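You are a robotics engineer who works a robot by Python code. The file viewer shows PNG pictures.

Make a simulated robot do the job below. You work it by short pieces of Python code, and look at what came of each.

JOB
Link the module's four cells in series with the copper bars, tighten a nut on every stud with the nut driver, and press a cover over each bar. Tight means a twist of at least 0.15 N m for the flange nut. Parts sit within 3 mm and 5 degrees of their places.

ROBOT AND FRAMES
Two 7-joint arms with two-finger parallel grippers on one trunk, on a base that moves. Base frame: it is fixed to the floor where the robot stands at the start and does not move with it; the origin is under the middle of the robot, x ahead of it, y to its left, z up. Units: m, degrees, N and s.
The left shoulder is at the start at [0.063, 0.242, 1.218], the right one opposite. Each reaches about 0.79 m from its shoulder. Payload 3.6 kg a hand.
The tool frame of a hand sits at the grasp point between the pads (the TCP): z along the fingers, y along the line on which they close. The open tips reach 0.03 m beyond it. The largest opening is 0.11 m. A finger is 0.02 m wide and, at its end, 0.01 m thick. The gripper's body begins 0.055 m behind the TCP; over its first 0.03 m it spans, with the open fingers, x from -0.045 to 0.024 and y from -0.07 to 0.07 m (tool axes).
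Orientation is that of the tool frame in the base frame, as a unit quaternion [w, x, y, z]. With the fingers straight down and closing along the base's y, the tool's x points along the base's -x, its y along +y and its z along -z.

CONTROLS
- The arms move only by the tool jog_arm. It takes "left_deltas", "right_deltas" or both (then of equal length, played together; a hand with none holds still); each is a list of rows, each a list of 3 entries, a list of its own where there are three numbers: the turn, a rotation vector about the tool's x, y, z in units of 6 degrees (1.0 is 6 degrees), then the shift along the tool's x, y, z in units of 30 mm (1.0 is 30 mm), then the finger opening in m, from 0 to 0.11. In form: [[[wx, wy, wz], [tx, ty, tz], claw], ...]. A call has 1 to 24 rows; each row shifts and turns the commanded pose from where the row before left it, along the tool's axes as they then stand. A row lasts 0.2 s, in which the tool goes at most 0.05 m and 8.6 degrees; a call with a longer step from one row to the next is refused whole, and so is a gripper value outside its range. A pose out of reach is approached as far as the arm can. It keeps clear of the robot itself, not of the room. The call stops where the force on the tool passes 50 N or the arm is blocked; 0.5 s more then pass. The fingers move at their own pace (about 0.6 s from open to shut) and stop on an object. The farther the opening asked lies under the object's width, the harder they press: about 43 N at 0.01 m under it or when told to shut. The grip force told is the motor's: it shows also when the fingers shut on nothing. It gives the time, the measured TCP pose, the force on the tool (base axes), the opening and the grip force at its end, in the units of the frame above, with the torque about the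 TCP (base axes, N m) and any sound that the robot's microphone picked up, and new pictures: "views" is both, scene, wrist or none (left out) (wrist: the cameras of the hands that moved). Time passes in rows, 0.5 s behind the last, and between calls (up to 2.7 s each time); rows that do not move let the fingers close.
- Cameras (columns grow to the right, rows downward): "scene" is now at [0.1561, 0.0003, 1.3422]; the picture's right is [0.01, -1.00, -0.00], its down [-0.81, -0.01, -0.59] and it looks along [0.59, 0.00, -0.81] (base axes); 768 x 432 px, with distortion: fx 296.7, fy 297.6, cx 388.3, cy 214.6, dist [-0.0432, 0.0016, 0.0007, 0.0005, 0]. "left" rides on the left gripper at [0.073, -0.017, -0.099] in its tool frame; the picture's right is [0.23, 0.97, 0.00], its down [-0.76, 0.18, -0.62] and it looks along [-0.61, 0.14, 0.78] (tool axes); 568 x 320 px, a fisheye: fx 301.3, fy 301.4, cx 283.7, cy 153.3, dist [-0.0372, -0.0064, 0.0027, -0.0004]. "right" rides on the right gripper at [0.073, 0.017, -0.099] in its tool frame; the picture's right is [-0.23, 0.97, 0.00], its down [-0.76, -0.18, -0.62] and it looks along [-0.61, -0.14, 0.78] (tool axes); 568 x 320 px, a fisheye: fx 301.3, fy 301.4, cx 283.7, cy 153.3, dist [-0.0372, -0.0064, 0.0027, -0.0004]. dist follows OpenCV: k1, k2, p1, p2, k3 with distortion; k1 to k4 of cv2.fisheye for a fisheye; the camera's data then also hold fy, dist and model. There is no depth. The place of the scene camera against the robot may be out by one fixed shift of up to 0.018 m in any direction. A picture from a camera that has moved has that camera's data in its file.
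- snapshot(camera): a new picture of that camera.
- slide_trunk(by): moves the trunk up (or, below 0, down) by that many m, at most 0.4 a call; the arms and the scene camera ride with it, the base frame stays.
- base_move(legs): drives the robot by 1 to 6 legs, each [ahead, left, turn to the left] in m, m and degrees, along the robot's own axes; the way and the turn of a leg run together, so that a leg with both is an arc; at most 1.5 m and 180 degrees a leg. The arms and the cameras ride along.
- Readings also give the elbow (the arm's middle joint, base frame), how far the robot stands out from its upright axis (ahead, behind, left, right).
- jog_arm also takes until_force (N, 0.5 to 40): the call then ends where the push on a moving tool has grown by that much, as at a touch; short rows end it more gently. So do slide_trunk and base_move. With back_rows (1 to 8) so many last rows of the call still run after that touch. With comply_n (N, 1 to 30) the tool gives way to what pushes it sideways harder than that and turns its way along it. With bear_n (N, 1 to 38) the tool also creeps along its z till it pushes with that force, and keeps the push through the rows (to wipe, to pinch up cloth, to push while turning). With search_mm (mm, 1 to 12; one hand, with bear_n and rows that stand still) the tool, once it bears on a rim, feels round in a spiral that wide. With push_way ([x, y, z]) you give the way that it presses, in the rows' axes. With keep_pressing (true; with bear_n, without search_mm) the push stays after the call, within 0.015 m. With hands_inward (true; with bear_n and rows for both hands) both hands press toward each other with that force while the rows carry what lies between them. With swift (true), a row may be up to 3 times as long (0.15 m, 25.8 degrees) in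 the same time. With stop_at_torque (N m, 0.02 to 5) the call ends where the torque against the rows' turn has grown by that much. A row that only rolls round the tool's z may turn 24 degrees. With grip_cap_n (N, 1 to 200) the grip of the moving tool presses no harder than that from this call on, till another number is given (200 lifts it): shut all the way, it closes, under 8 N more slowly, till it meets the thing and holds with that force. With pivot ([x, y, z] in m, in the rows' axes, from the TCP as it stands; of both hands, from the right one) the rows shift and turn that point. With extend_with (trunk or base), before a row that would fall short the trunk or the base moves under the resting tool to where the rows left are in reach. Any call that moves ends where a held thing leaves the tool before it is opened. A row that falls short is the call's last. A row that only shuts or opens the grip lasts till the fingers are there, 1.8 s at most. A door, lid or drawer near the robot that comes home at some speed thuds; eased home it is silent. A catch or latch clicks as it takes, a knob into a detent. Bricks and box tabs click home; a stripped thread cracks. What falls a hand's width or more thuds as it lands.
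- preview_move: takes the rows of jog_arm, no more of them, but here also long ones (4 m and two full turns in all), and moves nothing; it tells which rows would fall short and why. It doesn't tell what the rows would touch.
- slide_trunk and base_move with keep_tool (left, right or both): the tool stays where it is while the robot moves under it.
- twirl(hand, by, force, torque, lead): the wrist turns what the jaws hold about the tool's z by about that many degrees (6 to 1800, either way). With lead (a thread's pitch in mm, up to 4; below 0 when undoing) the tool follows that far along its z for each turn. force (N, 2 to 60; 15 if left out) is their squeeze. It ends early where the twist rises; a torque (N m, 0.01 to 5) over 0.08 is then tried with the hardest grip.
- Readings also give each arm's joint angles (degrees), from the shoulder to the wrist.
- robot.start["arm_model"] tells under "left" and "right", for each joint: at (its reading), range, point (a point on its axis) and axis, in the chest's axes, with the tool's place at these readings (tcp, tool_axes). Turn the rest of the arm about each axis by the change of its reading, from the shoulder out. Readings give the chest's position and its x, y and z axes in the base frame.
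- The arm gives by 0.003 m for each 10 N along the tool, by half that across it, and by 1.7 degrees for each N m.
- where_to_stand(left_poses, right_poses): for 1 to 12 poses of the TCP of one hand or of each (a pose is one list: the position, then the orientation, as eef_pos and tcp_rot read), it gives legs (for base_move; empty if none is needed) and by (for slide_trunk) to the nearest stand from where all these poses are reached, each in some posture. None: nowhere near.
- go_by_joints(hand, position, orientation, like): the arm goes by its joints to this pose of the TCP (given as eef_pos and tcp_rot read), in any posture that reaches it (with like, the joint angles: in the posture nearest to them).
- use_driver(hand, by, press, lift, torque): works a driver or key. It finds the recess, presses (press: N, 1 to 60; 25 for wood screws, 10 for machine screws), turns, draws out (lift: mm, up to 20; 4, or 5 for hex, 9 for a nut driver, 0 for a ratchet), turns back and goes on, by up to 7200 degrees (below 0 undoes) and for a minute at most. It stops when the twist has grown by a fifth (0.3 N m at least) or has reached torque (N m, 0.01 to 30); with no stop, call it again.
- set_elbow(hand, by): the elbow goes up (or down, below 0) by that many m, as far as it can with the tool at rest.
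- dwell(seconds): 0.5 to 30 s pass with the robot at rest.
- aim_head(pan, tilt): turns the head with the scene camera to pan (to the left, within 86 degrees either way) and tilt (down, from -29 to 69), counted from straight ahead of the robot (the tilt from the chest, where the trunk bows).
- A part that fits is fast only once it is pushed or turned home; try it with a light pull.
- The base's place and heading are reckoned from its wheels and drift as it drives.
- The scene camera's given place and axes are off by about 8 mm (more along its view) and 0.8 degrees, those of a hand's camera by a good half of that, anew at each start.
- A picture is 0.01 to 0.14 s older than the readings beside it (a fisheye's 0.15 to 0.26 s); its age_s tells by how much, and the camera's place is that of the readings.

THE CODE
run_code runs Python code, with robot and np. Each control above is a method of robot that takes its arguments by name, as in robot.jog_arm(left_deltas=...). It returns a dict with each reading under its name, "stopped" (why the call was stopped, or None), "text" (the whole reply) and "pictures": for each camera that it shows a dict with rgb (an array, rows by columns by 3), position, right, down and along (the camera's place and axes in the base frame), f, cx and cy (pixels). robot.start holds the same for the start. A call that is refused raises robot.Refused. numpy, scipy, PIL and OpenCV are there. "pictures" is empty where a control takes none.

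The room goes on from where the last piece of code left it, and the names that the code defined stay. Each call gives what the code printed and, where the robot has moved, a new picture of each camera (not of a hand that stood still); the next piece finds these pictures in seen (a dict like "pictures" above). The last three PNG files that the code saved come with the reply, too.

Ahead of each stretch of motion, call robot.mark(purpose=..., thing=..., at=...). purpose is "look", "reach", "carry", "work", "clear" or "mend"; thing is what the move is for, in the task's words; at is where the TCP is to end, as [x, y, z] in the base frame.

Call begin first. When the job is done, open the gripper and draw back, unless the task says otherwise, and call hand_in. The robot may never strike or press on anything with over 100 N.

Request:
begin()

```text
The code runs in /workdir/runs/start0.
t: 0.0
left_eef_pos: [0.3492, -0.0196, 1.227]
left_tcp_rot: [-0.001, 0.0, 1.0, -0.001]
left_wrist_force: [0.3, -0.6, 0.2]
left_moment: [0.01, 0.02, 0.01]
left_grip_width: 0.1099
left_finger_force: 0.1
left_joint angles: [131.6, 10.2, -89.7, 99.0, -91.2, 110.8, -126.8]
left_elbow: [0.316, 0.2646, 1.3946]
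right_eef_pos: [0.313, -0.4772, 1.2256]
right_tcp_rot: [0.0, 0.0, 1.0, 0.0]
right_wrist_force: [0.4, -0.2, 0.3]
right_moment: [0.0, 0.02, -0.01]
right_grip_width: 0.1102
right_finger_force: 0.1
right_joint angles: [24.3, 136.3, -16.8, 109.0, 163.9, -98.9, 31.9]
right_elbow: [0.0203, -0.4621, 1.4354]
trunk travel left (down, up): [-0.333, 0.43]
robot x, y, heading: [-0.0024, -0.0007, -0.1]
stands out: [0.408, 0.27, 0.317, 0.547]
chest position: [0.0417, 0.0003, 1.2204]
chest axes: [[0.9928, 0.0, -0.1196], [0.0, 1.0, 0.0002], [0.1196, -0.0002, 0.9928]]
head pan, tilt: [0.4, 53.8]
at 0 s; pictures: scene, right, left
```

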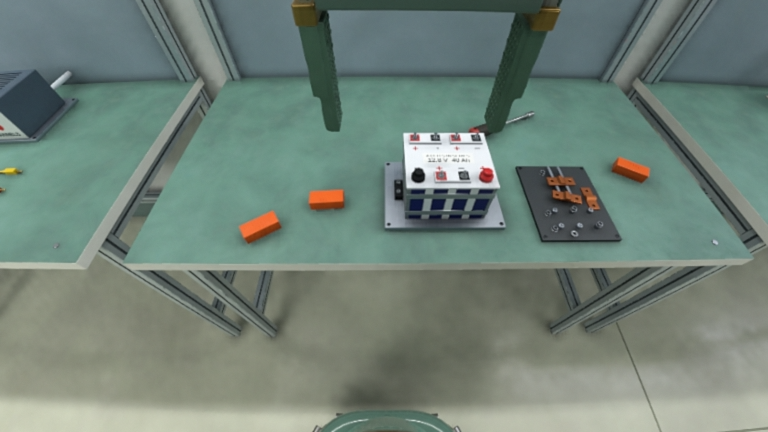

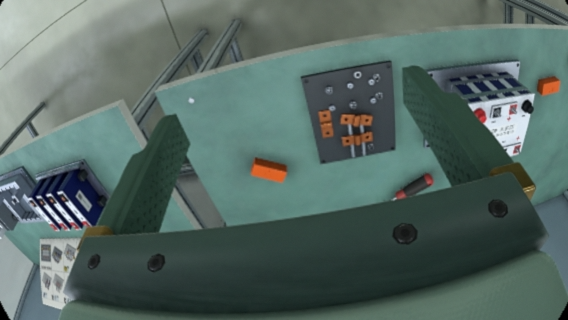

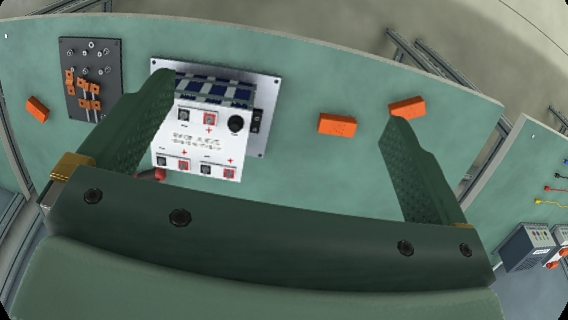

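```python
import cv2, pickle
from PIL import Image
S=robot.start
print(S.keys())
print(S['arm_model'])
for k,p in S['pictures'].items():
    print(k,{a:b for a,b in p.items() if a!='rgb'})
def crop(p,x0,y0,x1,y1,s,name):
    im=p['rgb'][y0:y1,x0:x1]
    im=cv2.resize(im,None,fx=s,fy=s,interpolation=cv2.INTER_CUBIC)
    Image.fromarray(im).save(name)
crop(S['pictures']['scene'],370,95,670,255,5,'a.png')
crop(S['pictures']['left'],20,20,300,200,5,'b.png')
crop(S['pictures']['right'],280,40,568,220,5,'c.png')
```

```text
dict_keys(['stopped', 'text', 't', 'left_eef_pos', 'left_tcp_rot', 'left_wrist_force', 'left_moment', 'left_grip_width', 'left_finger_force', 'left_joint angles', 'left_elbow', 'right_eef_pos', 'right_tcp_rot', 'right_wrist_force', 'right_moment', 'right_grip_width', 'right_finger_force', 'right_joint angles', 'right_elbow', 'trunk travel left (down, up)', 'robot x, y, heading', 'stands out', 'chest position', 'chest axes', 'head pan, tilt', 'pictures', 'arm_model'])
{'left': {'at': [131.57, 10.19, -89.73, 98.98, -91.18, 110.79, -126.78], 'range': [[-66.0, 170.0], [-23.0, 147.0], [-147.0, 147.0], [2.0, 144.0], [-164.0, 164.0], [-164.0, 164.0], [-172.0, 172.0]], 'point': [[0.0195, 0.1739, 0.0002], [0.0195, 0.242, 0.0002], [0.0884, 0.2585, 0.0613], [0.2529, 0.2685, 0.2075], [0.2759, 0.177, 0.2286], [0.2783, -0.0188, 0.232], [0.2849, -0.0188, 0.1774]], 'axis': [[0.0, -1.0, 0.0002], [-0.6639, 0.0002, 0.7479], [-0.7361, -0.177, -0.6533], [0.6645, -0.0049, -0.7473], [-0.0126, 0.9998, -0.0177], [0.6288, 0.5184, 0.5795], [-0.1197, 0.0001, 0.9928]], 'slides': [False, False, False, False, False, False, False], 'tcp': [0.3011, -0.0189, 0.0434], 'tool_axes': [[-0.9928, 0.0001, -0.1197], [0.0001, 1.0, -0.0001], [0.1197, -0.0001, -0.9928]]}, 'right': {'at': [24.27, 136.32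, -16.83, 109.03, 163.86, -98.85, 31.91], 'range': [[-66.0, 170.0], [-23.0, 147.0], [-147.0, 147.0], [2.0, 144.0], [-164.0, 164.0], [-164.0, 164.0], [-172.0, 172.0]], 'point': [[0.0195, -0.1734, 0.0003], [0.0195, -0.2415, 0.0003], [-0.0083, -0.3061, 0.062], [-0.0455, -0.463, 0.2121], [0.0475, -0.4815, 0.2309], [0.2433, -0.4762, 0.228], [0.2499, -0.4762, 0.1734]], 'axis': [[0.0, -1.0, 0.0002], [-0.9115, -0.0001, -0.4113], [-0.2975, -0.6905, 0.6593], [-0.008, 0.6924, 0.7215], [0.9995, 0.0273, -0.0151], [0.5138, -0.7358, -0.4411], [0.1199, -0.0009, -0.9928]], 'slides': [False, False, False, False, False, False, False], 'tcp': [0.266, -0.4764, 0.0393], 'tool_axes': [[-0.9928, 0.0007, -0.1199], [0.0008, 1.0, -0.0008], [0.1199, -0.0009, -0.9928]]}}
scene {'position': array([1.5610e-01, 3.0000e-04, 1.3422e+00]), 'right': array([ 6.7e-03, -1.0e+00, -2.0e-04]), 'down': array([-0.8068, -0.0053, -0.5908]), 'along': array([ 0.5907,  0.0041, -0.8069]), 'f': 296.7, 'cx': 388.3, 'cy': 214.6, 'fy': 297.6, 'dist': array([-0.0432,  0.0016,  0.0007,  0.0005,  0.    ]), 'model': 'radial', 'age_s': 0.129}
right {'position': array([ 0.2401, -0.4571,  1.3269]), 'right': array([ 2.266e-01,  9.740e-01, -1.000e-04]), 'down': array([ 0.7607, -0.1769,  0.6246]), 'along': array([ 0.6083, -0.1415, -0.781 ]), 'f': 301.3, 'cx': 283.7, 'cy': 153.3, 'fy': 301.4, 'dist': array([-0.0372, -0.0064,  0.0027, -0.0004]), 'model': 'fisheye', 'age_s': 0.256}
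left {'position': array([ 0.2747, -0.0372,  1.3251]), 'right': array([-0.2277,  0.9738,  0.0015]), 'down': array([0.7624, 0.1774, 0.6223]), 'along': array([ 0.6057,  0.1429, -0.7827]), 'f': 301.3, 'cx': 283.7, 'cy': 153.3, 'fy': 301.4, 'dist': array([-0.0372, -0.0064,  0.0027, -0.0004]), 'model': 'fisheye', 'age_s': 0.166}
at 0 s; pictures: a.png, b.png, c.png
```

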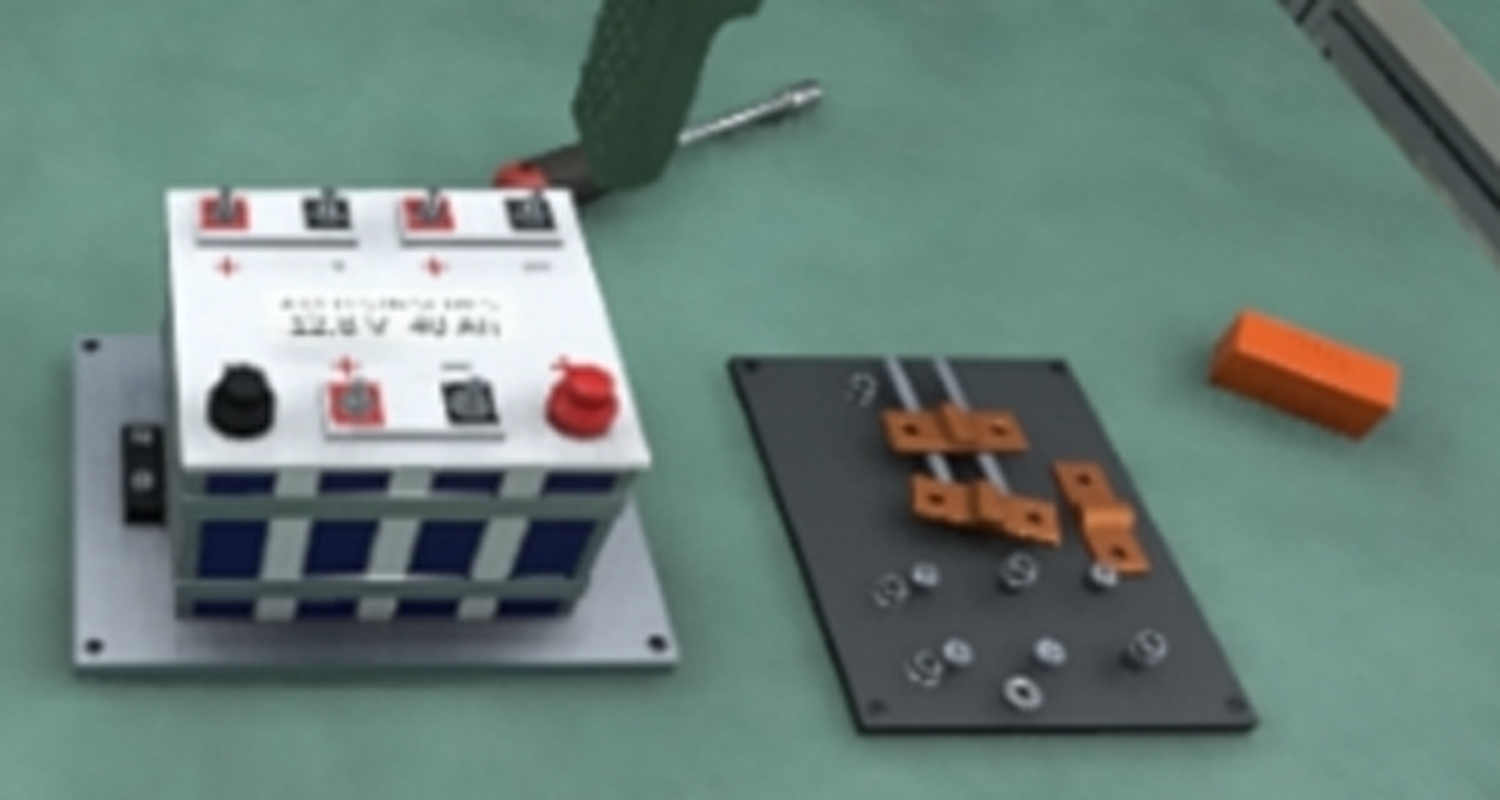

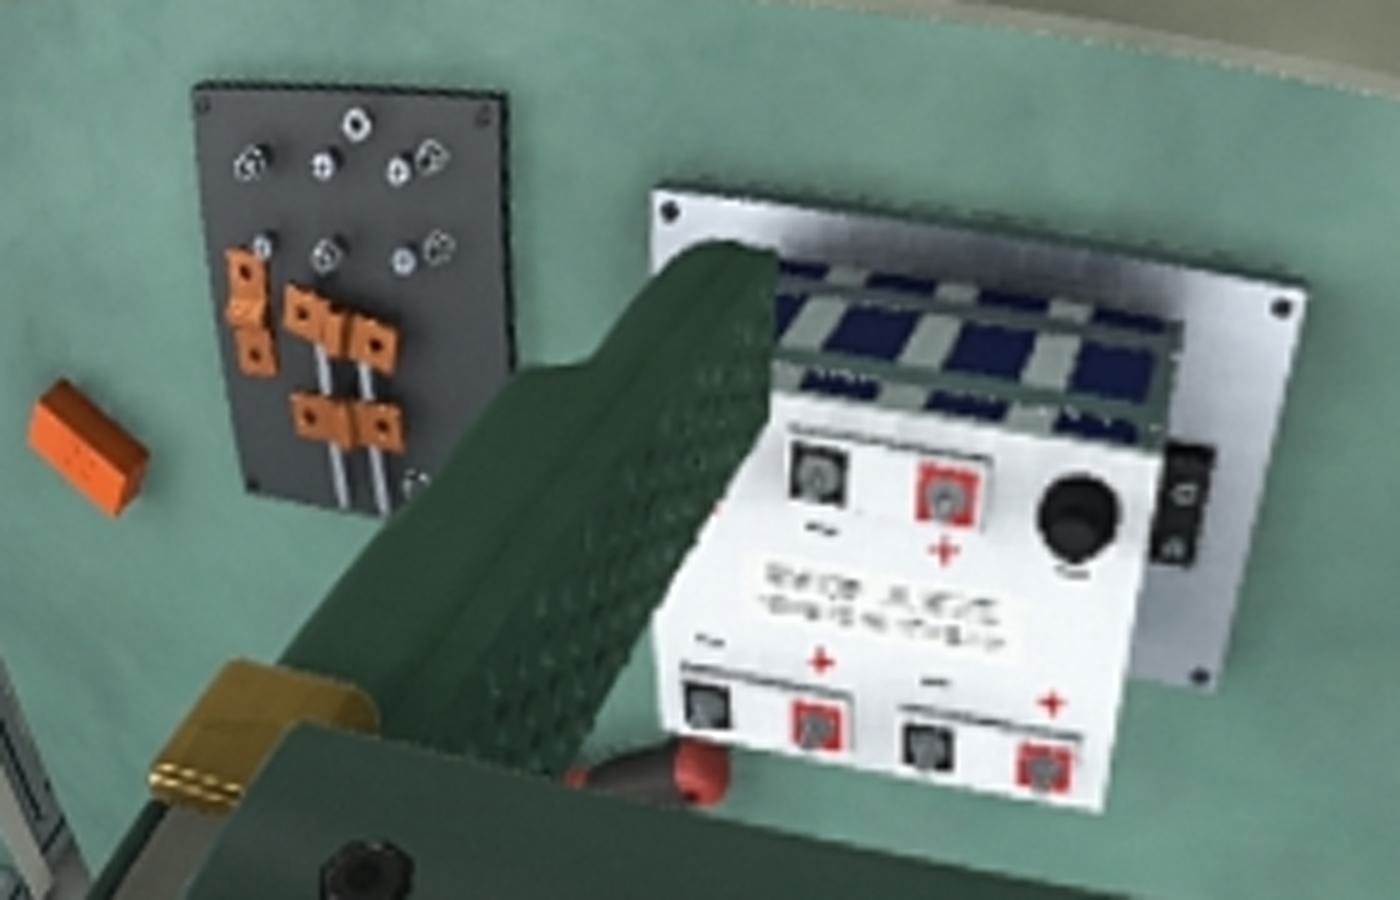

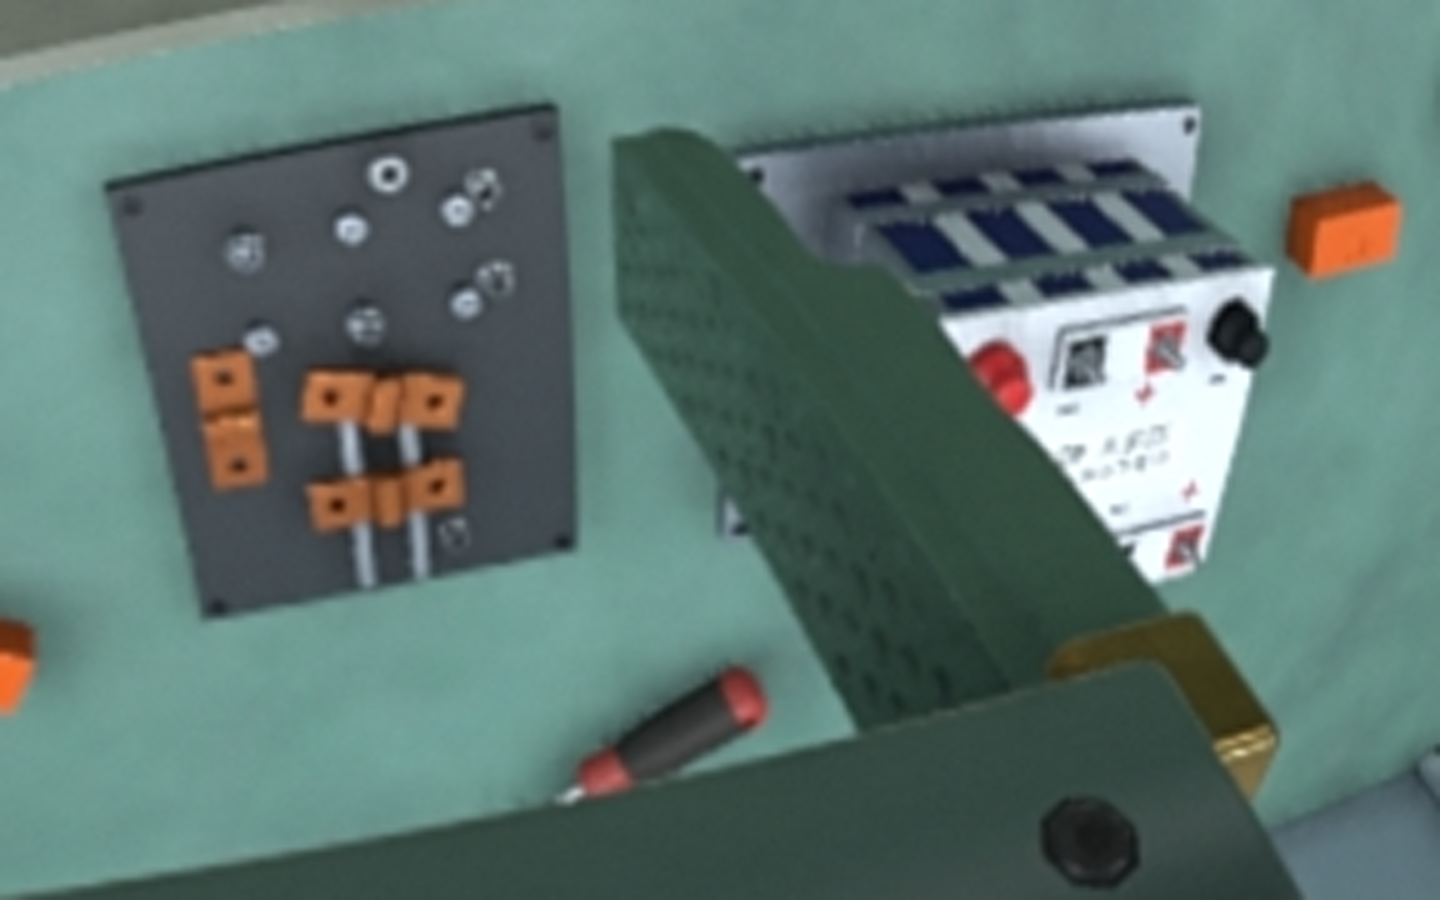

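```python
from scipy.spatial.transform import Rotation as Rot
from scipy.optimize import least_squares
np.set_printoptions(precision=4,suppress=True,linewidth=150)
def Kmat(p): return np.array([[p['f'],0,p['cx']],[0,p.get('fy',p['f']),p['cy']],[0,0,1.]])
def Rcam(p):
    M=np.array([p['right'],p['down'],p['along']]).T
    U,_,V=np.linalg.svd(M); return U@V
def rays(p,uv):
    uv=np.array(uv,float).reshape(-1,1,2)
    if p['model']=='fisheye':
        n=cv2.fisheye.undistortPoints(uv,Kmat(p),np.array(p['dist']).reshape(4,1))
    else:
        n=cv2.undistortPointsIter(uv,Kmat(p),np.array(p['dist']),None,None,(cv2.TERM_CRITERIA_COUNT,50,0))
    n=n.reshape(-1,2); d=np.c_[n,np.ones(len(n))]@Rcam(p).T
    return d/np.linalg.norm(d,axis=1,keepdims=True)
def proj(p,X):
    X=np.array(X,float).reshape(-1,3); c=(X-p['position'])@Rcam(p)
    if p['model']=='fisheye':
        r=np.hypot(c[:,0],c[:,1]); th=np.arctan2(r,c[:,2]); k=p['dist']
        td=th*(1+k[0]*th**2+k[1]*th**4+k[2]*th**6+k[3]*th**8)
        s=td/np.maximum(r,1e-12)
        return np.c_[p['f']*c[:,0]*s+p['cx'],p['fy']*c[:,1]*s+p['cy']]
    x=c[:,0]/c[:,2];y=c[:,1]/c[:,2];r2=x*x+y*y;k1,k2,p1,p2,k3=p['dist']
    f=1+k1*r2+k2*r2**2+k3*r2**3
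    return np.c_[p['f']*(x*f+2*p1*x*y+p2*(r2+2*x*x))+p['cx'],p['fy']*(y*f+p1*(r2+2*y*y)+2*p2*x*y)+p['cy']]
def onz(p,uv,z):
    d=rays(p,uv); t=(z-p['position'][2])/d[:,2]
    return p['position']+d*t[:,None]
def tri(obs):
    A=np.zeros((3,3));b=np.zeros(3)
    for p,uv in obs:
        d=rays(p,uv)[0];M=np.eye(3)-np.outer(d,d);A+=M;b+=M@p['position']
    X=np.linalg.solve(A,b)
    return X,[ (proj(p,X)[0]-np.array(uv)).round(1) for p,uv in obs]
def avgsnap(cam,n=6):
    ps=[robot.snapshot(camera=cam)['pictures'][cam] for i in range(n)]
    p=dict(ps[-1]); p['rgb']=np.mean([q['rgb'].astype(float) for q in ps],0).round().astype(np.uint8)
    return p
def c2u(x,y,x0,y0,s): return ((x+.5)/s-.5+x0,(y+.5)/s-.5+y0)
sc0=S['pictures']['scene'];l0=S['pictures']['left'];r0=S['pictures']['right']
A=lambda x,y:(sc0,c2u(x,y,370,95,5));B=lambda x,y:(l0,c2u(x,y,20,20,5));C=lambda x,y:(r0,c2u(x,y,280,40,5))
for n,o in dict(trayNR=[A(1236,706),B(203,104),C(132,206)],trayNL=[A(876,708),B(485,118),C(543,131)],trayFR=[A(1057,367),B(253,484),C(217,607)],trayFL=[A(751,366),C(564,542)],
  plateNL=[A(93,645),B(1281,306),C(1190,124)],plateNR=[A(657,642),B(669,211),C(756,175)],plateFL=[A(91,345),B(1201,677)],
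  washer=[A(1022,692),B(357,123),C(388,174)],plusN=[A(346,366),B(944,550),C(1145,394)],plusF=[A(227,267),B(1052,702),C(1189,490)]).items():
    print(n,*tri(o))
r=robot.snapshot(camera='scene');print(r.keys(), r['text'])
```

```text
trayNR [ 0.4757 -0.4692  0.8287] [array([-1.5,  2.1]), array([-1.7,  0.9]), array([0.6, 1. ])]
trayNL [ 0.4724 -0.3142  0.8323] [array([-0.9,  1.9]), array([-1.4,  0.6]), array([0.6, 1.2])]
trayFR [ 0.6709 -0.468   0.8278] [array([-1.1,  2.3]), array([-1.4,  1.6]), array([0.5, 0.5])]
trayFL [ 0.6649 -0.313   0.8359] [array([0.1, 1.1]), array([0.4, 1.2])]
plateNL [0.4946 0.0014 0.8435] [array([0.7, 1.6]), array([0.4, 0.9]), array([0.4, 0.8])]
plateNR [ 0.4993 -0.2287  0.8396] [array([-0.3,  2. ]), array([-0.9,  0.8]), array([0.6, 1.2])]
plateFL [0.6406 0.0031 0.8724] [array([0.7, 0.4]), array([0.8, 0.6])]
washer [ 0.4779 -0.3753  0.8357] [array([-1.,  2.]), array([-1.5,  0.9]), array([0.6, 1. ])]
plusN [ 0.5546 -0.0928  0.9423] [array([0.4, 1.7]), array([-0.1,  1.6]), array([0.3, 0.3])]
plusF [ 0.609  -0.0509  0.9421] [array([0.6, 1.8]), array([0.1, 1.7]), array([0.3, 0.3])]
dict_keys(['stopped', 'text', 'taken', 'pictures']) taken
at 0 s; pictures: none, as the robot has not moved
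```

```python
sc=avgsnap('scene',10);lw=avgsnap('left',10);rw=avgsnap('right',10)
def crop(p,x0,y0,x1,y1,s,name):
    im=p['rgb'][y0:y1,x0:x1]
    im=cv2.resize(im,None,fx=s,fy=s,interpolation=cv2.INTER_LANCZOS4)
    Image.fromarray(im).save(name)
crop(sc,510,150,660,250,9,'a.png')
crop(sc,225,170,365,255,9,'b.png')
crop(rw,240,50,410,190,8,'c.png')
```

```text
at 0 s; pictures: a.png, b.png, c.png
```

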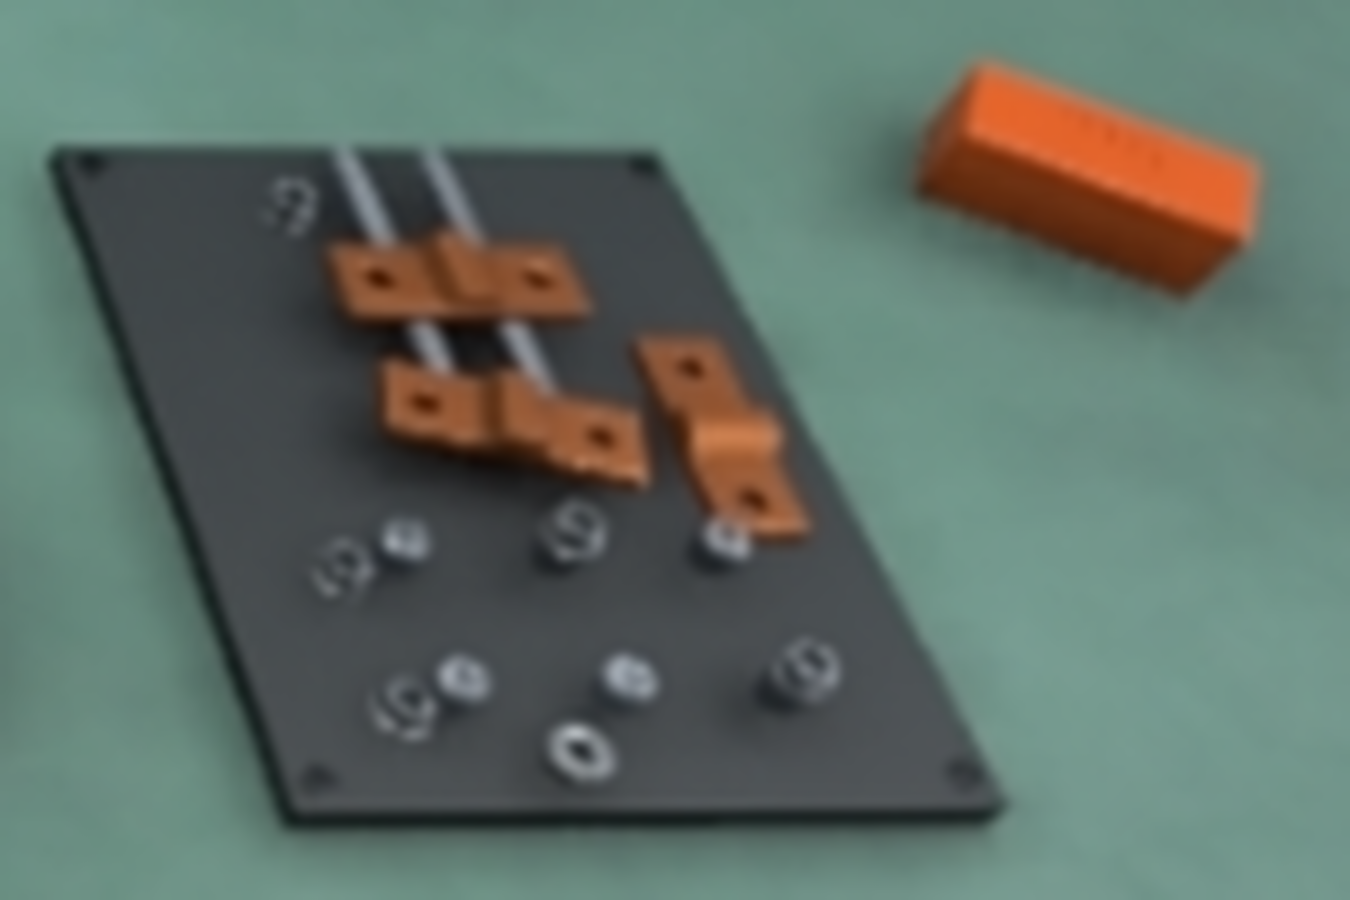

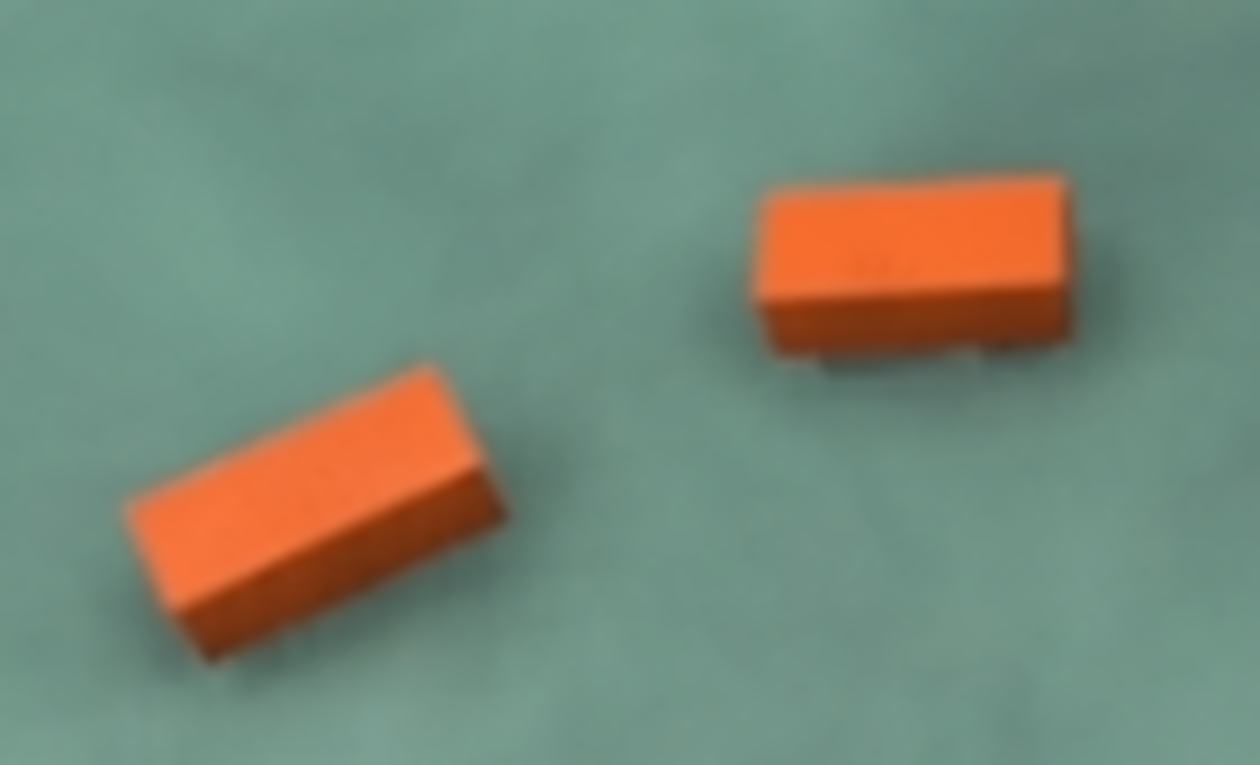

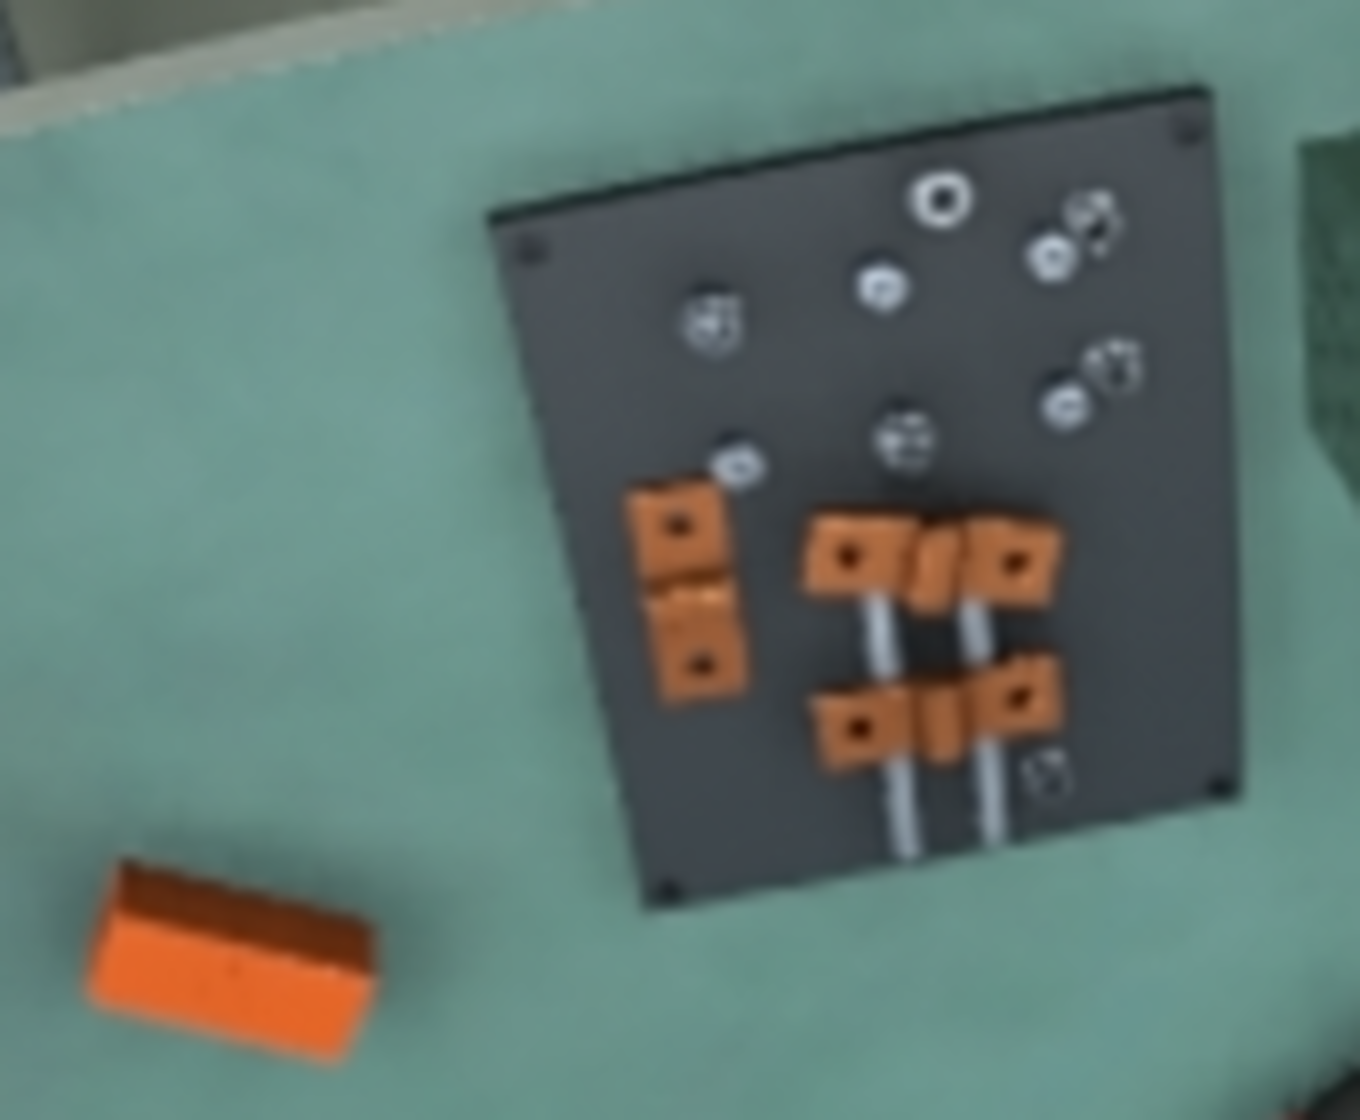

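```python
A2=lambda x,y:(sc,c2u(x,y,510,150,9));C2=lambda x,y:(rw,c2u(x,y,240,50,8));A3=lambda x,y:(sc,c2u(x,y,225,170,9))
for n,o in dict(b1L=[A2(378,277),B(381,426),C2(1018,697)],b1R=[A2(537,278),B(311,416),C2(860,727)],b2L=[A2(425,402),B(376,344),C2(1015,560)],b2R=[A2(601,436),B(302,313),C2(849,555)],
   b3F=[A2(690,368),B(255,355),C2(702,665)],b3N=[A2(753,498),B(245,272),C2(678,524)],
   n1=[A2(573,530),B(326,255),C2(905,440)],n2=[A2(806,670),B(250,163),C2(713,323)],n3=[A2(343,568),B(438,246),C2(1112,365)],n4=[A2(403,708),B(431,156),C2(1093,220)],n5=[A2(290,205),B(417,485),C2(1048,775)],
   sNL=[A(356,400),B(946,495),C(1165,346)],sNR=[A(470,400),B(818,476),C(1086,361)],sF1=[A(225,213),B(1045,768),C(1185,546)],sF2=[A(327,213),B(929,746)],sF3=[A(430,213),B(818,725)],sF4=[A(531,213),B(708,704)],
   drvback=[A(505,182),B(722,772),C(760,690)]).items():
    print(n,*tri(o))
print('tip',onz(sc,[c2u(820,92,370,95,5)],0.835))
print('hfront',onz(rw,[c2u(585,785,280,40,5)],0.84),onz(rw,[c2u(760,690,280,40,5)],0.842))
print('cover R',onz(sc,[A2(*q)[1] for q in [(980,62),(1260,163),(1250,238),(955,140)]],0.86))
print('cover L1',onz(sc,[A3(*q)[1] for q in [(765,188),(1065,174),(1065,282),(755,300)]],0.86))
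print('cover L2',onz(sc,[A3(*q)[1] for q in [(125,510),(430,362),(482,460),(178,610)]],0.86))
print('table edge',onz(sc,[(200,264),(700,262),(380,78)],0.828))
print('legs',onz(sc,[(273,333),(555,331)],0.0))
def Rdown(yaw):  # yaw 0: default; degrees about base z
    return Rot.from_euler('z',yaw,degrees=True)*Rot.from_quat([0,1,0,0])
def q_wxyz(R):
    q=R.as_quat(); return [q[3],q[0],q[1],q[2]]
def pose(p,R): return list(map(float,p))+list(map(float,q_wxyz(R)))
rp=[pose([0.62,-0.39,0.865],Rdown(90)),pose([0.58,-0.45,0.86],Rdown(0)),pose([0.48,-0.375,0.86],Rdown(0)),pose([0.65,-0.36,0.86],Rdown(0)),pose([0.63,-0.07,0.97],Rdown(90)),pose([0.63,-0.05,0.97],Rdown(0)),pose([0.75,-0.3,0.86],Rdown(90)),pose([0.65,-0.57,0.87],Rdown(90)),pose([0.63,-0.05,1.15],Rdown(0))]
lp=[pose([0.56,0.13,0.87],Rdown(-90)),pose([0.5,0.25,0.87],Rdown(-70)),pose([0.63,-0.18,1.15],Rdown(0))]
print(robot.where_to_stand(left_poses=lp,right_poses=rp))
```

```text
b1L [ 0.615  -0.3698  0.8429] [array([-0.7,  2.3]), array([-1.2,  1.6]), array([0.6, 0.6])]
b1R [ 0.6161 -0.4114  0.842 ] [array([-1.1,  2.3]), array([-1.5,  1.5]), array([0.6, 0.6])]
b2L [ 0.5738 -0.3678  0.843 ] [array([-0.9,  2.2]), array([-1.4,  1.3]), array([0.6, 0.8])]
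b2R [ 0.5641 -0.4086  0.8423] [array([-1.1,  2.2]), array([-1.5,  1.3]), array([0.6, 0.8])]
b3F [ 0.5948 -0.4484  0.8327] [array([-1.2,  2.2]), array([-1.5,  1.4]), array([0.5, 0.5])]
b3N [ 0.5529 -0.4481  0.8326] [array([-1.1,  2.2]), array([-1.5,  1.2]), array([0.6, 0.8])]
n1 [ 0.5354 -0.3916  0.8421] [array([-0.9,  2.3]), array([-1.4,  1.2]), array([0.7, 0.9])]
n2 [ 0.4961 -0.432   0.8416] [array([-1.4,  2.1]), array([-1.7,  1. ]), array([0.6, 1. ])]
n3 [ 0.5299 -0.3376  0.8337] [array([-0.8,  2.3]), array([-1.4,  1.2]), array([0.7, 1. ])]
n4 [ 0.4907 -0.3395  0.8335] [array([-0.8,  2.1]), array([-1.4,  1. ]), array([0.7, 1. ])]
n5 [ 0.6504 -0.3613  0.8325] [array([-1. ,  2.2]), array([-1.5,  1.5]), array([0.5, 0.5])]
sNL [ 0.5293 -0.093   0.9493] [array([0.4, 2.1]), array([-0.2,  1.6]), array([0.5, 0.7])]
sNR [ 0.5302 -0.1342  0.949 ] [array([0.1, 2. ]), array([-0.5,  1.3]), array([0.5, 0.8])]
sF1 [ 0.6334 -0.0503  0.949 ] [array([0.3, 1.9]), array([-0.2,  1.7]), array([0.3, 0.3])]
sF2 [ 0.5985 -0.0852  0.9819] [array([0.7, 0.2]), array([0.8, 0.4])]
sF3 [ 0.5933 -0.1212  0.9871] [array([0.2, 0.1]), array([0.2, 0.1])]
sF4 [ 0.5913 -0.1574  0.9893] [array([0., 0.]), array([0., 0.])]
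drvback [ 0.776  -0.2078  0.8458] [array([-0.6,  4.2]), array([-1.5,  2.5]), array([1. , 1.5])]
tip [[ 0.8927 -0.4138  0.835 ]]
hfront [[ 0.8191 -0.3008  0.84  ]] [[ 0.7741 -0.2093  0.842 ]]
cover R [[ 0.6879 -0.5552  0.86  ]
 [ 0.6513 -0.6158  0.86  ]
 [ 0.624  -0.5983  0.86  ]
 [ 0.6578 -0.534   0.86  ]]
cover L1 [[0.5723 0.1725 0.86  ]
 [0.577  0.101  0.86  ]
 [0.5439 0.0978 0.86  ]
 [0.5382 0.1692 0.86  ]]
cover L2 [[0.4789 0.2995 0.86  ]
 [0.5199 0.241  0.86  ]
 [0.4928 0.2228 0.86  ]
 [0.4533 0.28   0.86  ]]
table edge [[ 0.4114  0.3694  0.828 ]
 [ 0.4193 -0.6255  0.828 ]
 [ 1.087   0.034   0.828 ]]
legs [[ 0.4938  0.509   0.    ]
 [ 0.5076 -0.7346  0.    ]]
{'stopped': None, 'text': 'legs: [[0.3, -0.225, 0.0], [0.0, 0.0, 30.0]]\nby: 0.1', 'legs': [[0.3, -0.225, 0.0], [0.0, 0.0, 30.0]], 'by': 0.1, 'pictures': {}}
at 0 s; pictures: scene
```

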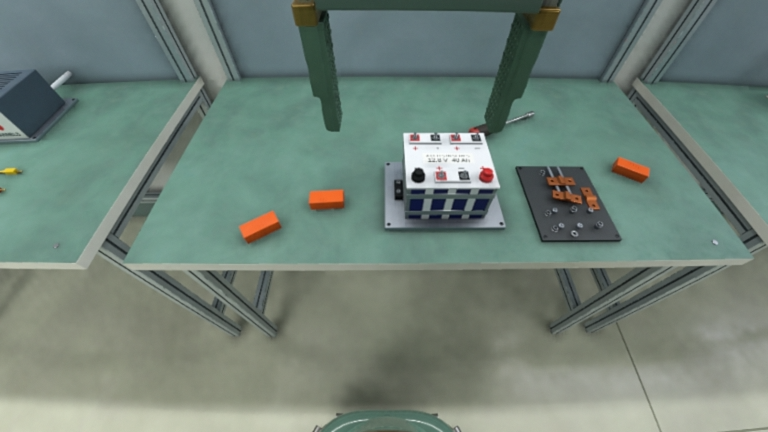

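```python
AM=S['arm_model']
def fk_chest(h,q,full=False):
    m=AM[h];R=np.eye(3);t=np.zeros(3);pts=[];axs=[]
    for i in range(7):
        a=np.array(m['axis'][i]);a/=np.linalg.norm(a);p=np.array(m['point'][i])
        pts.append(R@p+t);axs.append(R@a)
        Ri=Rot.from_rotvec(a*np.radians(q[i]-m['at'][i])).as_matrix()
        t=R@(p-Ri@p)+t;R=R@Ri
    T=np.array(m['tool_axes']).T
    P=R@np.array(m['tcp'])+t;Rt=R@T
    return (P,Rt,np.array(pts),np.array(axs)) if full else (P,Rt)
def chest(r): return np.array(r['chest position']),np.array(r['chest axes']).T
def fk(h,q,ch):
    P,R=fk_chest(h,q);return ch[0]+ch[1]@P,ch[1]@R
ch0=chest(S)
for h in ['left','right']: print(fk(h,S[h+'_joint angles'],ch0))
def ik(h,p,R,q0,ch,iters=150):
    rg=np.array(AM[h]['range']);q=np.array(q0,float)
    pc=ch[1].T@(np.array(p)-ch[0]);Rc=ch[1].T@R.as_matrix()
    for it in range(iters):
        P,Rt,pts,axs=fk_chest(h,q,True)
        e=np.r_[pc-P,0.2*Rot.from_matrix(Rc@Rt.T).as_rotvec()]
        if np.linalg.norm(e)<1e-4:break
        J=np.vstack([np.cross(axs,P-pts).T,0.2*axs.T])
        for _ in range(3):
            dq=np.degrees(J.T@np.linalg.solve(J@J.T+1e-4*np.eye(6),e))
            bad=((q<=rg[:,0]+2.01)&(dq<0))|((q>=rg[:,1]-2.01)&(dq>0))
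            if not bad.any():break
            J[:,bad]=0
        dq*=min(1,12/max(1e-9,np.abs(dq).max()))
        q=np.clip(q+dq,rg[:,0]+2,rg[:,1]-2)
    P,Rt,pts,axs=fk_chest(h,q,True)
    return q,np.linalg.norm(e),ch[0]+ch[1]@pts[3]
for h in ['left','right']:
    pts=np.array(AM[h]['point']);print(np.linalg.norm(np.diff(pts,axis=0),axis=1),np.linalg.norm(pts[3]-pts[1]),np.linalg.norm(pts[5]-pts[3]),np.linalg.norm(pts[5]-AM[h]['tcp']))
for dx,dy,dz in [(0.15,-0.1,0),(0.2,-0.1,0),(0.2,-0.15,0),(0.2,-0.15,-0.05)]:
    ch=(ch0[0]+[dx,dy,dz],ch0[1]);print(dx,dy,dz)
    for h,p,y in [('right',[0.62,-0.39,0.865],90),('right',[0.62,-0.39,0.865],-90),('right',[0.48,-0.375,0.86],0),('right',[0.63,-0.07,0.97],90),('right',[0.63,-0.07,0.97],-90),('right',[0.53,-0.11,0.97],90),('right',[0.53,-0.11,0.97],-90),('right',[0.81,-0.28,0.86],-60),('right',[0.81,-0.28,0.86],120),('right',[0.63,-0.05,1.18],0),('left',[0.63,-0.18,1.18],0),('left',[0.53,-0.13,1.18],0),('left',[0.49,0.26,0.87],-55)]:
        q,e,el=ik(h,p,Rdown(y),S[h+'_joint angles'],ch);print('  ',h,p,y,q.round(0),round(e,4),el.round(2))
```

```text
(array([ 0.3457, -0.0186,  1.2277]), array([[-1.    ,  0.0008,  0.001 ],
       [ 0.0008,  1.    , -0.0001],
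       [-0.001 , -0.0001, -1.    ]]))
(array([ 0.3105, -0.4761,  1.2278]), array([[-1.    ,  0.0001,  0.0009],
       [ 0.0001,  1.    , -0.0002],
       [-0.0009, -0.0002, -1.    ]]))
[0.0681 0.0936 0.2203 0.0967 0.1958 0.055 ] 0.313290759519013 0.2894593235672328 0.18997318231792615
[0.0681 0.0936 0.2203 0.0967 0.1959 0.055 ] 0.313283402049965 0.2895384085056765 0.1900605692930546
0.15 -0.1 0
   right [0.62, -0.39, 0.865] 90 [-64. 145.  27.  98. 116. -44. -32.] 0.006 [ 0.47 -0.51  1.28]
   right [0.62, -0.39, 0.865] -90 [-64. 145.  27.  98. 116. -44. 148.] 0.006 [ 0.47 -0.51  1.28]
   right [0.48, -0.375, 0.86] 0 [-62. 136.  23. 127.  79. -47.  97.] 0.0 [ 0.44 -0.55  1.28]
   right [0.63, -0.07, 0.97] 90 [-64. 145.  61. 116. 108. -52.   1.] 0.1459 [ 0.47 -0.5   1.29]
   right [0.63, -0.07, 0.97] -90 [-64. 145.  60. 113. 114. -50. 170.] 0.1475 [ 0.47 -0.5   1.29]
   right [0.53, -0.11, 0.97] 90 [-64. 145.  61. 127. 106. -59.  15.] 0.0974 [ 0.47 -0.5   1.29]
   right [0.53, -0.11, 0.97] -90 [-64. 145.  58. 120. 119. -53. 170.] 0.108 [ 0.47 -0.5   1.29]
   right [0.81, -0.28, 0.86] -60 [-64. 145.  38.  88. 121. -37. 107.] 0.1499 [ 0.47 -0.51  1.28]
   right [0.81, -0.28, 0.86] 120 [-64. 145.  40.  91. 110. -37. -61.] 0.1499 [ 0.47 -0.5   1.28]
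   right [0.63, -0.05, 1.18] 0 [-55. 145.  83.  99. 129. -85. 106.] 0.1873 [ 0.45 -0.5   1.34]
   left [0.63, -0.18, 1.18] 0 [ 124.   -8. -102.   60.  -95.  111. -151.] 0.0 [0.49 0.07 1.35]
   left [0.53, -0.13, 1.18] 0 [ 126.    8.  -94.   96.  -95.  106. -127.] 0.0 [0.49 0.16 1.37]
   left [0.49, 0.26, 0.87] -55 [ 109.   65. -145.  128. -144.   65. -170.] 0.0496 [0.36 0.42 1.23]
0.2 -0.1 0
   right [0.62, -0.39, 0.865] 90 [-64. 139.  29. 109. 102. -47. -18.] 0.0001 [ 0.5  -0.54  1.27]
   right [0.62, -0.39, 0.865] -90 [-60. 145.  21. 109. 105. -38. 159.] 0.0 [ 0.51 -0.51  1.29]
   right [0.48, -0.375, 0.86] 0 [-64. 130.  22. 136.  69. -54. 108.] 0.0 [ 0.47 -0.57  1.26]
   right [0.63, -0.07, 0.97] 90 [-64. 145.  62. 122. 106. -54.   8.] 0.1345 [ 0.52 -0.5   1.29]
   right [0.63, -0.07, 0.97] -90 [-64. 145.  60. 117. 116. -50. 170.] 0.1387 [ 0.52 -0.5   1.29]
   right [0.53, -0.11, 0.97] 90 [-64. 145.  62. 134. 104. -60.  22.] 0.0941 [ 0.52 -0.5   1.29]
   right [0.53, -0.11, 0.97] -90 [-64. 145.  57. 125. 120. -51. 170.] 0.1119 [ 0.52 -0.5   1.29]
   right [0.81, -0.28, 0.86] -60 [-64. 145.  38.  93. 114. -39. 118.] 0.1209 [ 0.52 -0.51  1.28]
   right [0.81, -0.28, 0.86] 120 [-64. 145.  38.  93. 114. -39. -62.] 0.1209 [ 0.52 -0.51  1.28]
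   right [0.63, -0.05, 1.18] 0 [-64. 145.  94. 106. 129. -94. 117.] 0.1681 [ 0.52 -0.5   1.31]
   left [0.63, -0.18, 1.18] 0 [ 125.   -4.  -98.   75.  -95.  108. -138.] 0.0001 [0.54 0.09 1.36]
   left [0.53, -0.13, 1.18] 0 [ 127.    9.  -90.  105.  -93.  105. -117.] 0.0001 [0.53 0.16 1.37]
   left [0.49, 0.26, 0.87] -55 [ 106.   70. -145.  135. -152.   71. -170.] 0.0482 [0.38 0.43 1.21]
0.2 -0.15 0
   right [0.62, -0.39, 0.865] 90 [-64. 145.  31. 111. 101. -45. -10.] 0.0084 [ 0.52 -0.56  1.28]
   right [0.62, -0.39, 0.865] -90 [-64. 145.  31. 111. 101. -45. 170.] 0.0084 [ 0.52 -0.56  1.28]
   right [0.48, -0.375, 0.86] 0 [-64. 145.  23. 137.  66. -48. 121.] 0.0066 [ 0.52 -0.56  1.28]
   right [0.63, -0.07, 0.97] 90 [-64. 145.  63. 125.  99. -49.  14.] 0.1727 [ 0.52 -0.55  1.29]
   right [0.63, -0.07, 0.97] -90 [-64. 145.  61. 118. 115. -45. 170.] 0.1757 [ 0.52 -0.55  1.29]
   right [0.53, -0.11, 0.97] 90 [-64. 145.  63. 134. 102. -54.  21.] 0.1317 [ 0.52 -0.55  1.29]
   right [0.53, -0.11, 0.97] -90 [-64. 145.  59. 126. 119. -47. 170.] 0.1442 [ 0.52 -0.55  1.29]
   right [0.81, -0.28, 0.86] -60 [-64. 145.  42.  99. 104. -38. 129.] 0.1442 [ 0.52 -0.55  1.29]
   right [0.81, -0.28, 0.86] 120 [-64. 145.  42.  99. 104. -38. -51.] 0.1441 [ 0.52 -0.55  1.29]
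   right [0.63, -0.05, 1.18] 0 [-64. 145. 100. 110. 123. -90. 117.] 0.2024 [ 0.52 -0.55  1.31]
   left [0.63, -0.18, 1.18] 0 [ 125.    6.  -98.   85.  -96.  107. -138.] 0.0 [0.54 0.09 1.36]
   left [0.53, -0.13, 1.18] 0 [ 127.   18.  -91.  113.  -94.  105. -119.] 0.0 [0.53 0.16 1.37]
   left [0.49, 0.26, 0.87] -55 [ 103.   77. -145.  132. -159.   70. -170.] 0.075 [0.35 0.39 1.2 ]
0.2 -0.15 -0.05
   right [0.62, -0.39, 0.865] 90 [-60. 141.  37. 114. 108. -56. -10.] 0.0 [ 0.5  -0.57  1.25]
   right [0.62, -0.39, 0.865] -90 [-57. 145.  31. 114. 109. -50. 168.] 0.0 [ 0.51 -0.56  1.26]
   right [0.48, -0.375, 0.86] 0 [-55. 145.  24. 142.  77. -50. 117.] 0.0015 [ 0.5  -0.56  1.27]
   right [0.63, -0.07, 0.97] 90 [-64. 145.  70. 124. 105. -56.  15.] 0.1601 [ 0.52 -0.55  1.25]
   right [0.63, -0.07, 0.97] -90 [-64. 145.  67. 117. 120. -51. 170.] 0.1643 [ 0.52 -0.55  1.25]
   right [0.53, -0.11, 0.97] 90 [-64. 145.  71. 133. 111. -63.  23.] 0.1189 [ 0.52 -0.55  1.25]
   right [0.53, -0.11, 0.97] -90 [-64. 145.  65. 124. 126. -54. 170.] 0.1362 [ 0.52 -0.55  1.25]
   right [0.81, -0.28, 0.86] -60 [-64. 145.  47.  95. 114. -46. 124.] 0.1201 [ 0.52 -0.55  1.24]
   right [0.81, -0.28, 0.86] 120 [-64. 145.  47.  95. 114. -46. -56.] 0.12 [ 0.52 -0.55  1.24]
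   right [0.63, -0.05, 1.18] 0 [-62. 145.  99. 105. 128. -92. 119.] 0.2113 [ 0.51 -0.55  1.27]
   left [0.63, -0.18, 1.18] 0 [ 131.    4.  -97.   79.  -94.  114. -144.] 0.0 [0.52 0.09 1.34]
   left [0.53, -0.13, 1.18] 0 [ 132.   17.  -88.  107.  -90.  111. -125.] 0.0 [0.51 0.16 1.35]
   left [0.49, 0.26, 0.87] -55 [ 112.   75. -145.  139. -155.   83. -170.] 0.0952 [0.36 0.39 1.17]
at 0 s; pictures: none, as the robot has not moved
```

```python
rng=np.random.default_rng(0)
def margin(h,q):
    rg=np.array(AM[h]['range']);return np.min(np.minimum(q-rg[:,0],rg[:,1]-q))
def iks(h,p,R,ch,n=40):
    rg=np.array(AM[h]['range']);out=[]
    for i in range(n):
        q,e,el=ik(h,p,R,rng.uniform(rg[:,0],rg[:,1]),ch,80)
        if e<1e-3: out.append((margin(h,q),q,el))
    out.sort(key=lambda a:-a[0]);return out
ch=(ch0[0]+[0.2,-0.1,0],ch0[1])
for h,p,y in [('right',[0.62,-0.39,0.865],90),('right',[0.62,-0.39,0.865],-90),('right',[0.63,-0.07,0.97],90),('right',[0.63,-0.07,0.97],-90),('right',[0.63,-0.05,1.18],0),('left',[0.49,0.26,0.87],-55)]:
    print(h,p,y)
    for m,q,el in iks(h,p,Rdown(y),ch)[:8]: print('   ',round(m),q.round(0),el.round(2))
```

```text
right [0.62, -0.39, 0.865] 90
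    35 [  34.   47.  -39.  109.   96. -122.   -8.] [ 0.39 -0.56  1.03]
    35 [  41.   52.  -49.  109.   96. -114.   -8.] [ 0.4  -0.57  1.05]
    8 [  44.   53.  -52.  109. -156.  111.   99.] [ 0.4  -0.58  1.06]
    5 [  41.   52.  -49.  109. -159.  114.   97.] [ 0.4  -0.57  1.06]
    4 [ 27. -19.  26. 109.  81. 160. -14.] [ 0.39 -0.25  0.95]
    4 [ 27. -19.  26. 109.  81. 159. -14.] [ 0.39 -0.25  0.95]
    3 [  39.   51.  -46.  109. -161.  116.   95.] [ 0.39 -0.57  1.05]
    2 [ 27. -18.  25. 109.  80. 162. -15.] [ 0.39 -0.26  0.94]
right [0.62, -0.39, 0.865] -90
    35 [  89.   57. -111.  109. -126.   77.  -56.] [ 0.45 -0.59  1.18]
    28 [  71.   59.  -88.  109. -136.   90.  -64.] [ 0.43 -0.59  1.14]
    18 [  56.   57.  -69.  109. -146.  101.  -72.] [ 0.41 -0.59  1.1 ]
    9 [ 108.   49. -138.  109. -112.   59.  -47.] [ 0.48 -0.56  1.24]
    8 [ 109.   48. -139.  109. -111.   58.  -47.] [ 0.48 -0.56  1.24]
    7 [  43.   53.  -52.  109. -157.  112.  -81.] [ 0.4  -0.58  1.06]
    6 [ 110.   47. -141.  109.  100.  -56.  164.] [ 0.49 -0.56  1.25]
    6 [  97.   55. -122.  109.   98.  -71.  166.] [ 0.46 -0.58  1.2 ]
right [0.63, -0.07, 0.97] 90
    30 [  84.    7.  -85.   91.  115. -114.   31.] [ 0.57 -0.35  1.15]
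    30 [  82.    7.  -83.   91.  114. -117.   32.] [ 0.56 -0.35  1.14]
    29 [  74.    6.  -74.   91.  114. -129.   36.] [ 0.55 -0.34  1.11]
    22 [ 105.    4. -110.   91. -106.   84.  150.] [ 0.57 -0.34  1.25]
    22 [ 106.    4. -111.   91. -105.   82.  150.] [ 0.57 -0.34  1.26]
    15 [  79.    7.  -80.   91. -149.  122.  130.] [ 0.56 -0.35  1.13]
    14 [ 123.   -7. -133.   91.  139.  -57.   -0.] [ 0.55 -0.28  1.34]
    12 [  63.    1.  -61.   91.  117. -152.   47.] [ 0.53 -0.32  1.06]
right [0.63, -0.07, 0.97] -90
    31 [  88.    8.  -90.   91. -133.  108.  -40.] [ 0.57 -0.35  1.17]
    29 [  99.    6. -104.   91. -115.   91.  -33.] [ 0.57 -0.35  1.23]
    27 [ 105.    4. -110.   91. -106.   84.  -30.] [ 0.57 -0.34  1.25]
    27 [  70.    4.  -69.   91.  114. -137. -140.] [ 0.55 -0.34  1.09]
    25 [  84.    7.  -86.   91. -139.  113.  -44.] [ 0.57 -0.35  1.15]
    16 [ 122.   -6. -131.   91.  -74.   59.  -30.] [ 0.55 -0.29  1.33]
    15 [  79.    7.  -80.   91. -149.  121.  -50.] [ 0.56 -0.35  1.13]
    14 [ 124.   -7. -133.   91.  -70.   56.  -31.] [ 0.54 -0.28  1.34]
right [0.63, -0.05, 1.18] 0
    24 [ 108.    1.  -75.   81. -132.  135. -148.] [ 0.57 -0.32  1.28]
    24 [ 108.    1.  -75.   81. -132.  135. -148.] [ 0.57 -0.32  1.28]
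    22 [ 106.    1.  -73.   81. -136.  139. -150.] [ 0.57 -0.32  1.28]
    19 [ 104.    0.  -71.   81. -141.  142. -153.] [ 0.57 -0.31  1.27]
    15 [ 114.    2.  -84.   81.  149. -124.  124.] [ 0.56 -0.33  1.31]
    9 [ 100.   -2.  -65.   81.  155. -154.  149.] [ 0.57 -0.31  1.25]
    8 [ 130.    1. -103.   81.  156. -102.  106.] [ 0.53 -0.32  1.38]
    2 [ 158.  -18. -144.   81. -162.  -77.   63.] [ 0.42 -0.23  1.46]
left [0.49, 0.26, 0.87] -55
    13 [   6.   79.  -29.  131. -145.   90.  146.] [0.29 0.45 1.15]
    13 [  16.   82.  -40.  131. -143.   87.  149.] [0.29 0.45 1.16]
    13 [  35.   84.  -61.  131. -141.   83.  152.] [0.3  0.45 1.17]
    13 [  27.   83.  -53.  131. -142.   84.  151.] [0.3  0.45 1.17]
    13 [  90.   84. -120.  131. -137.   76.  158.] [0.32 0.45 1.2 ]
    13 [-51. 107.  16. 131.  82. -61.  22.] [0.36 0.44 1.25]
    13 [  51.   84.  -78.  131. -140.   81.  154.] [0.31 0.45 1.18]
    13 [  -7.   69.  -11.  131.   90. -103.   19.] [0.26 0.43 1.1 ]
at 0 s; pictures: none, as the robot has not moved
```

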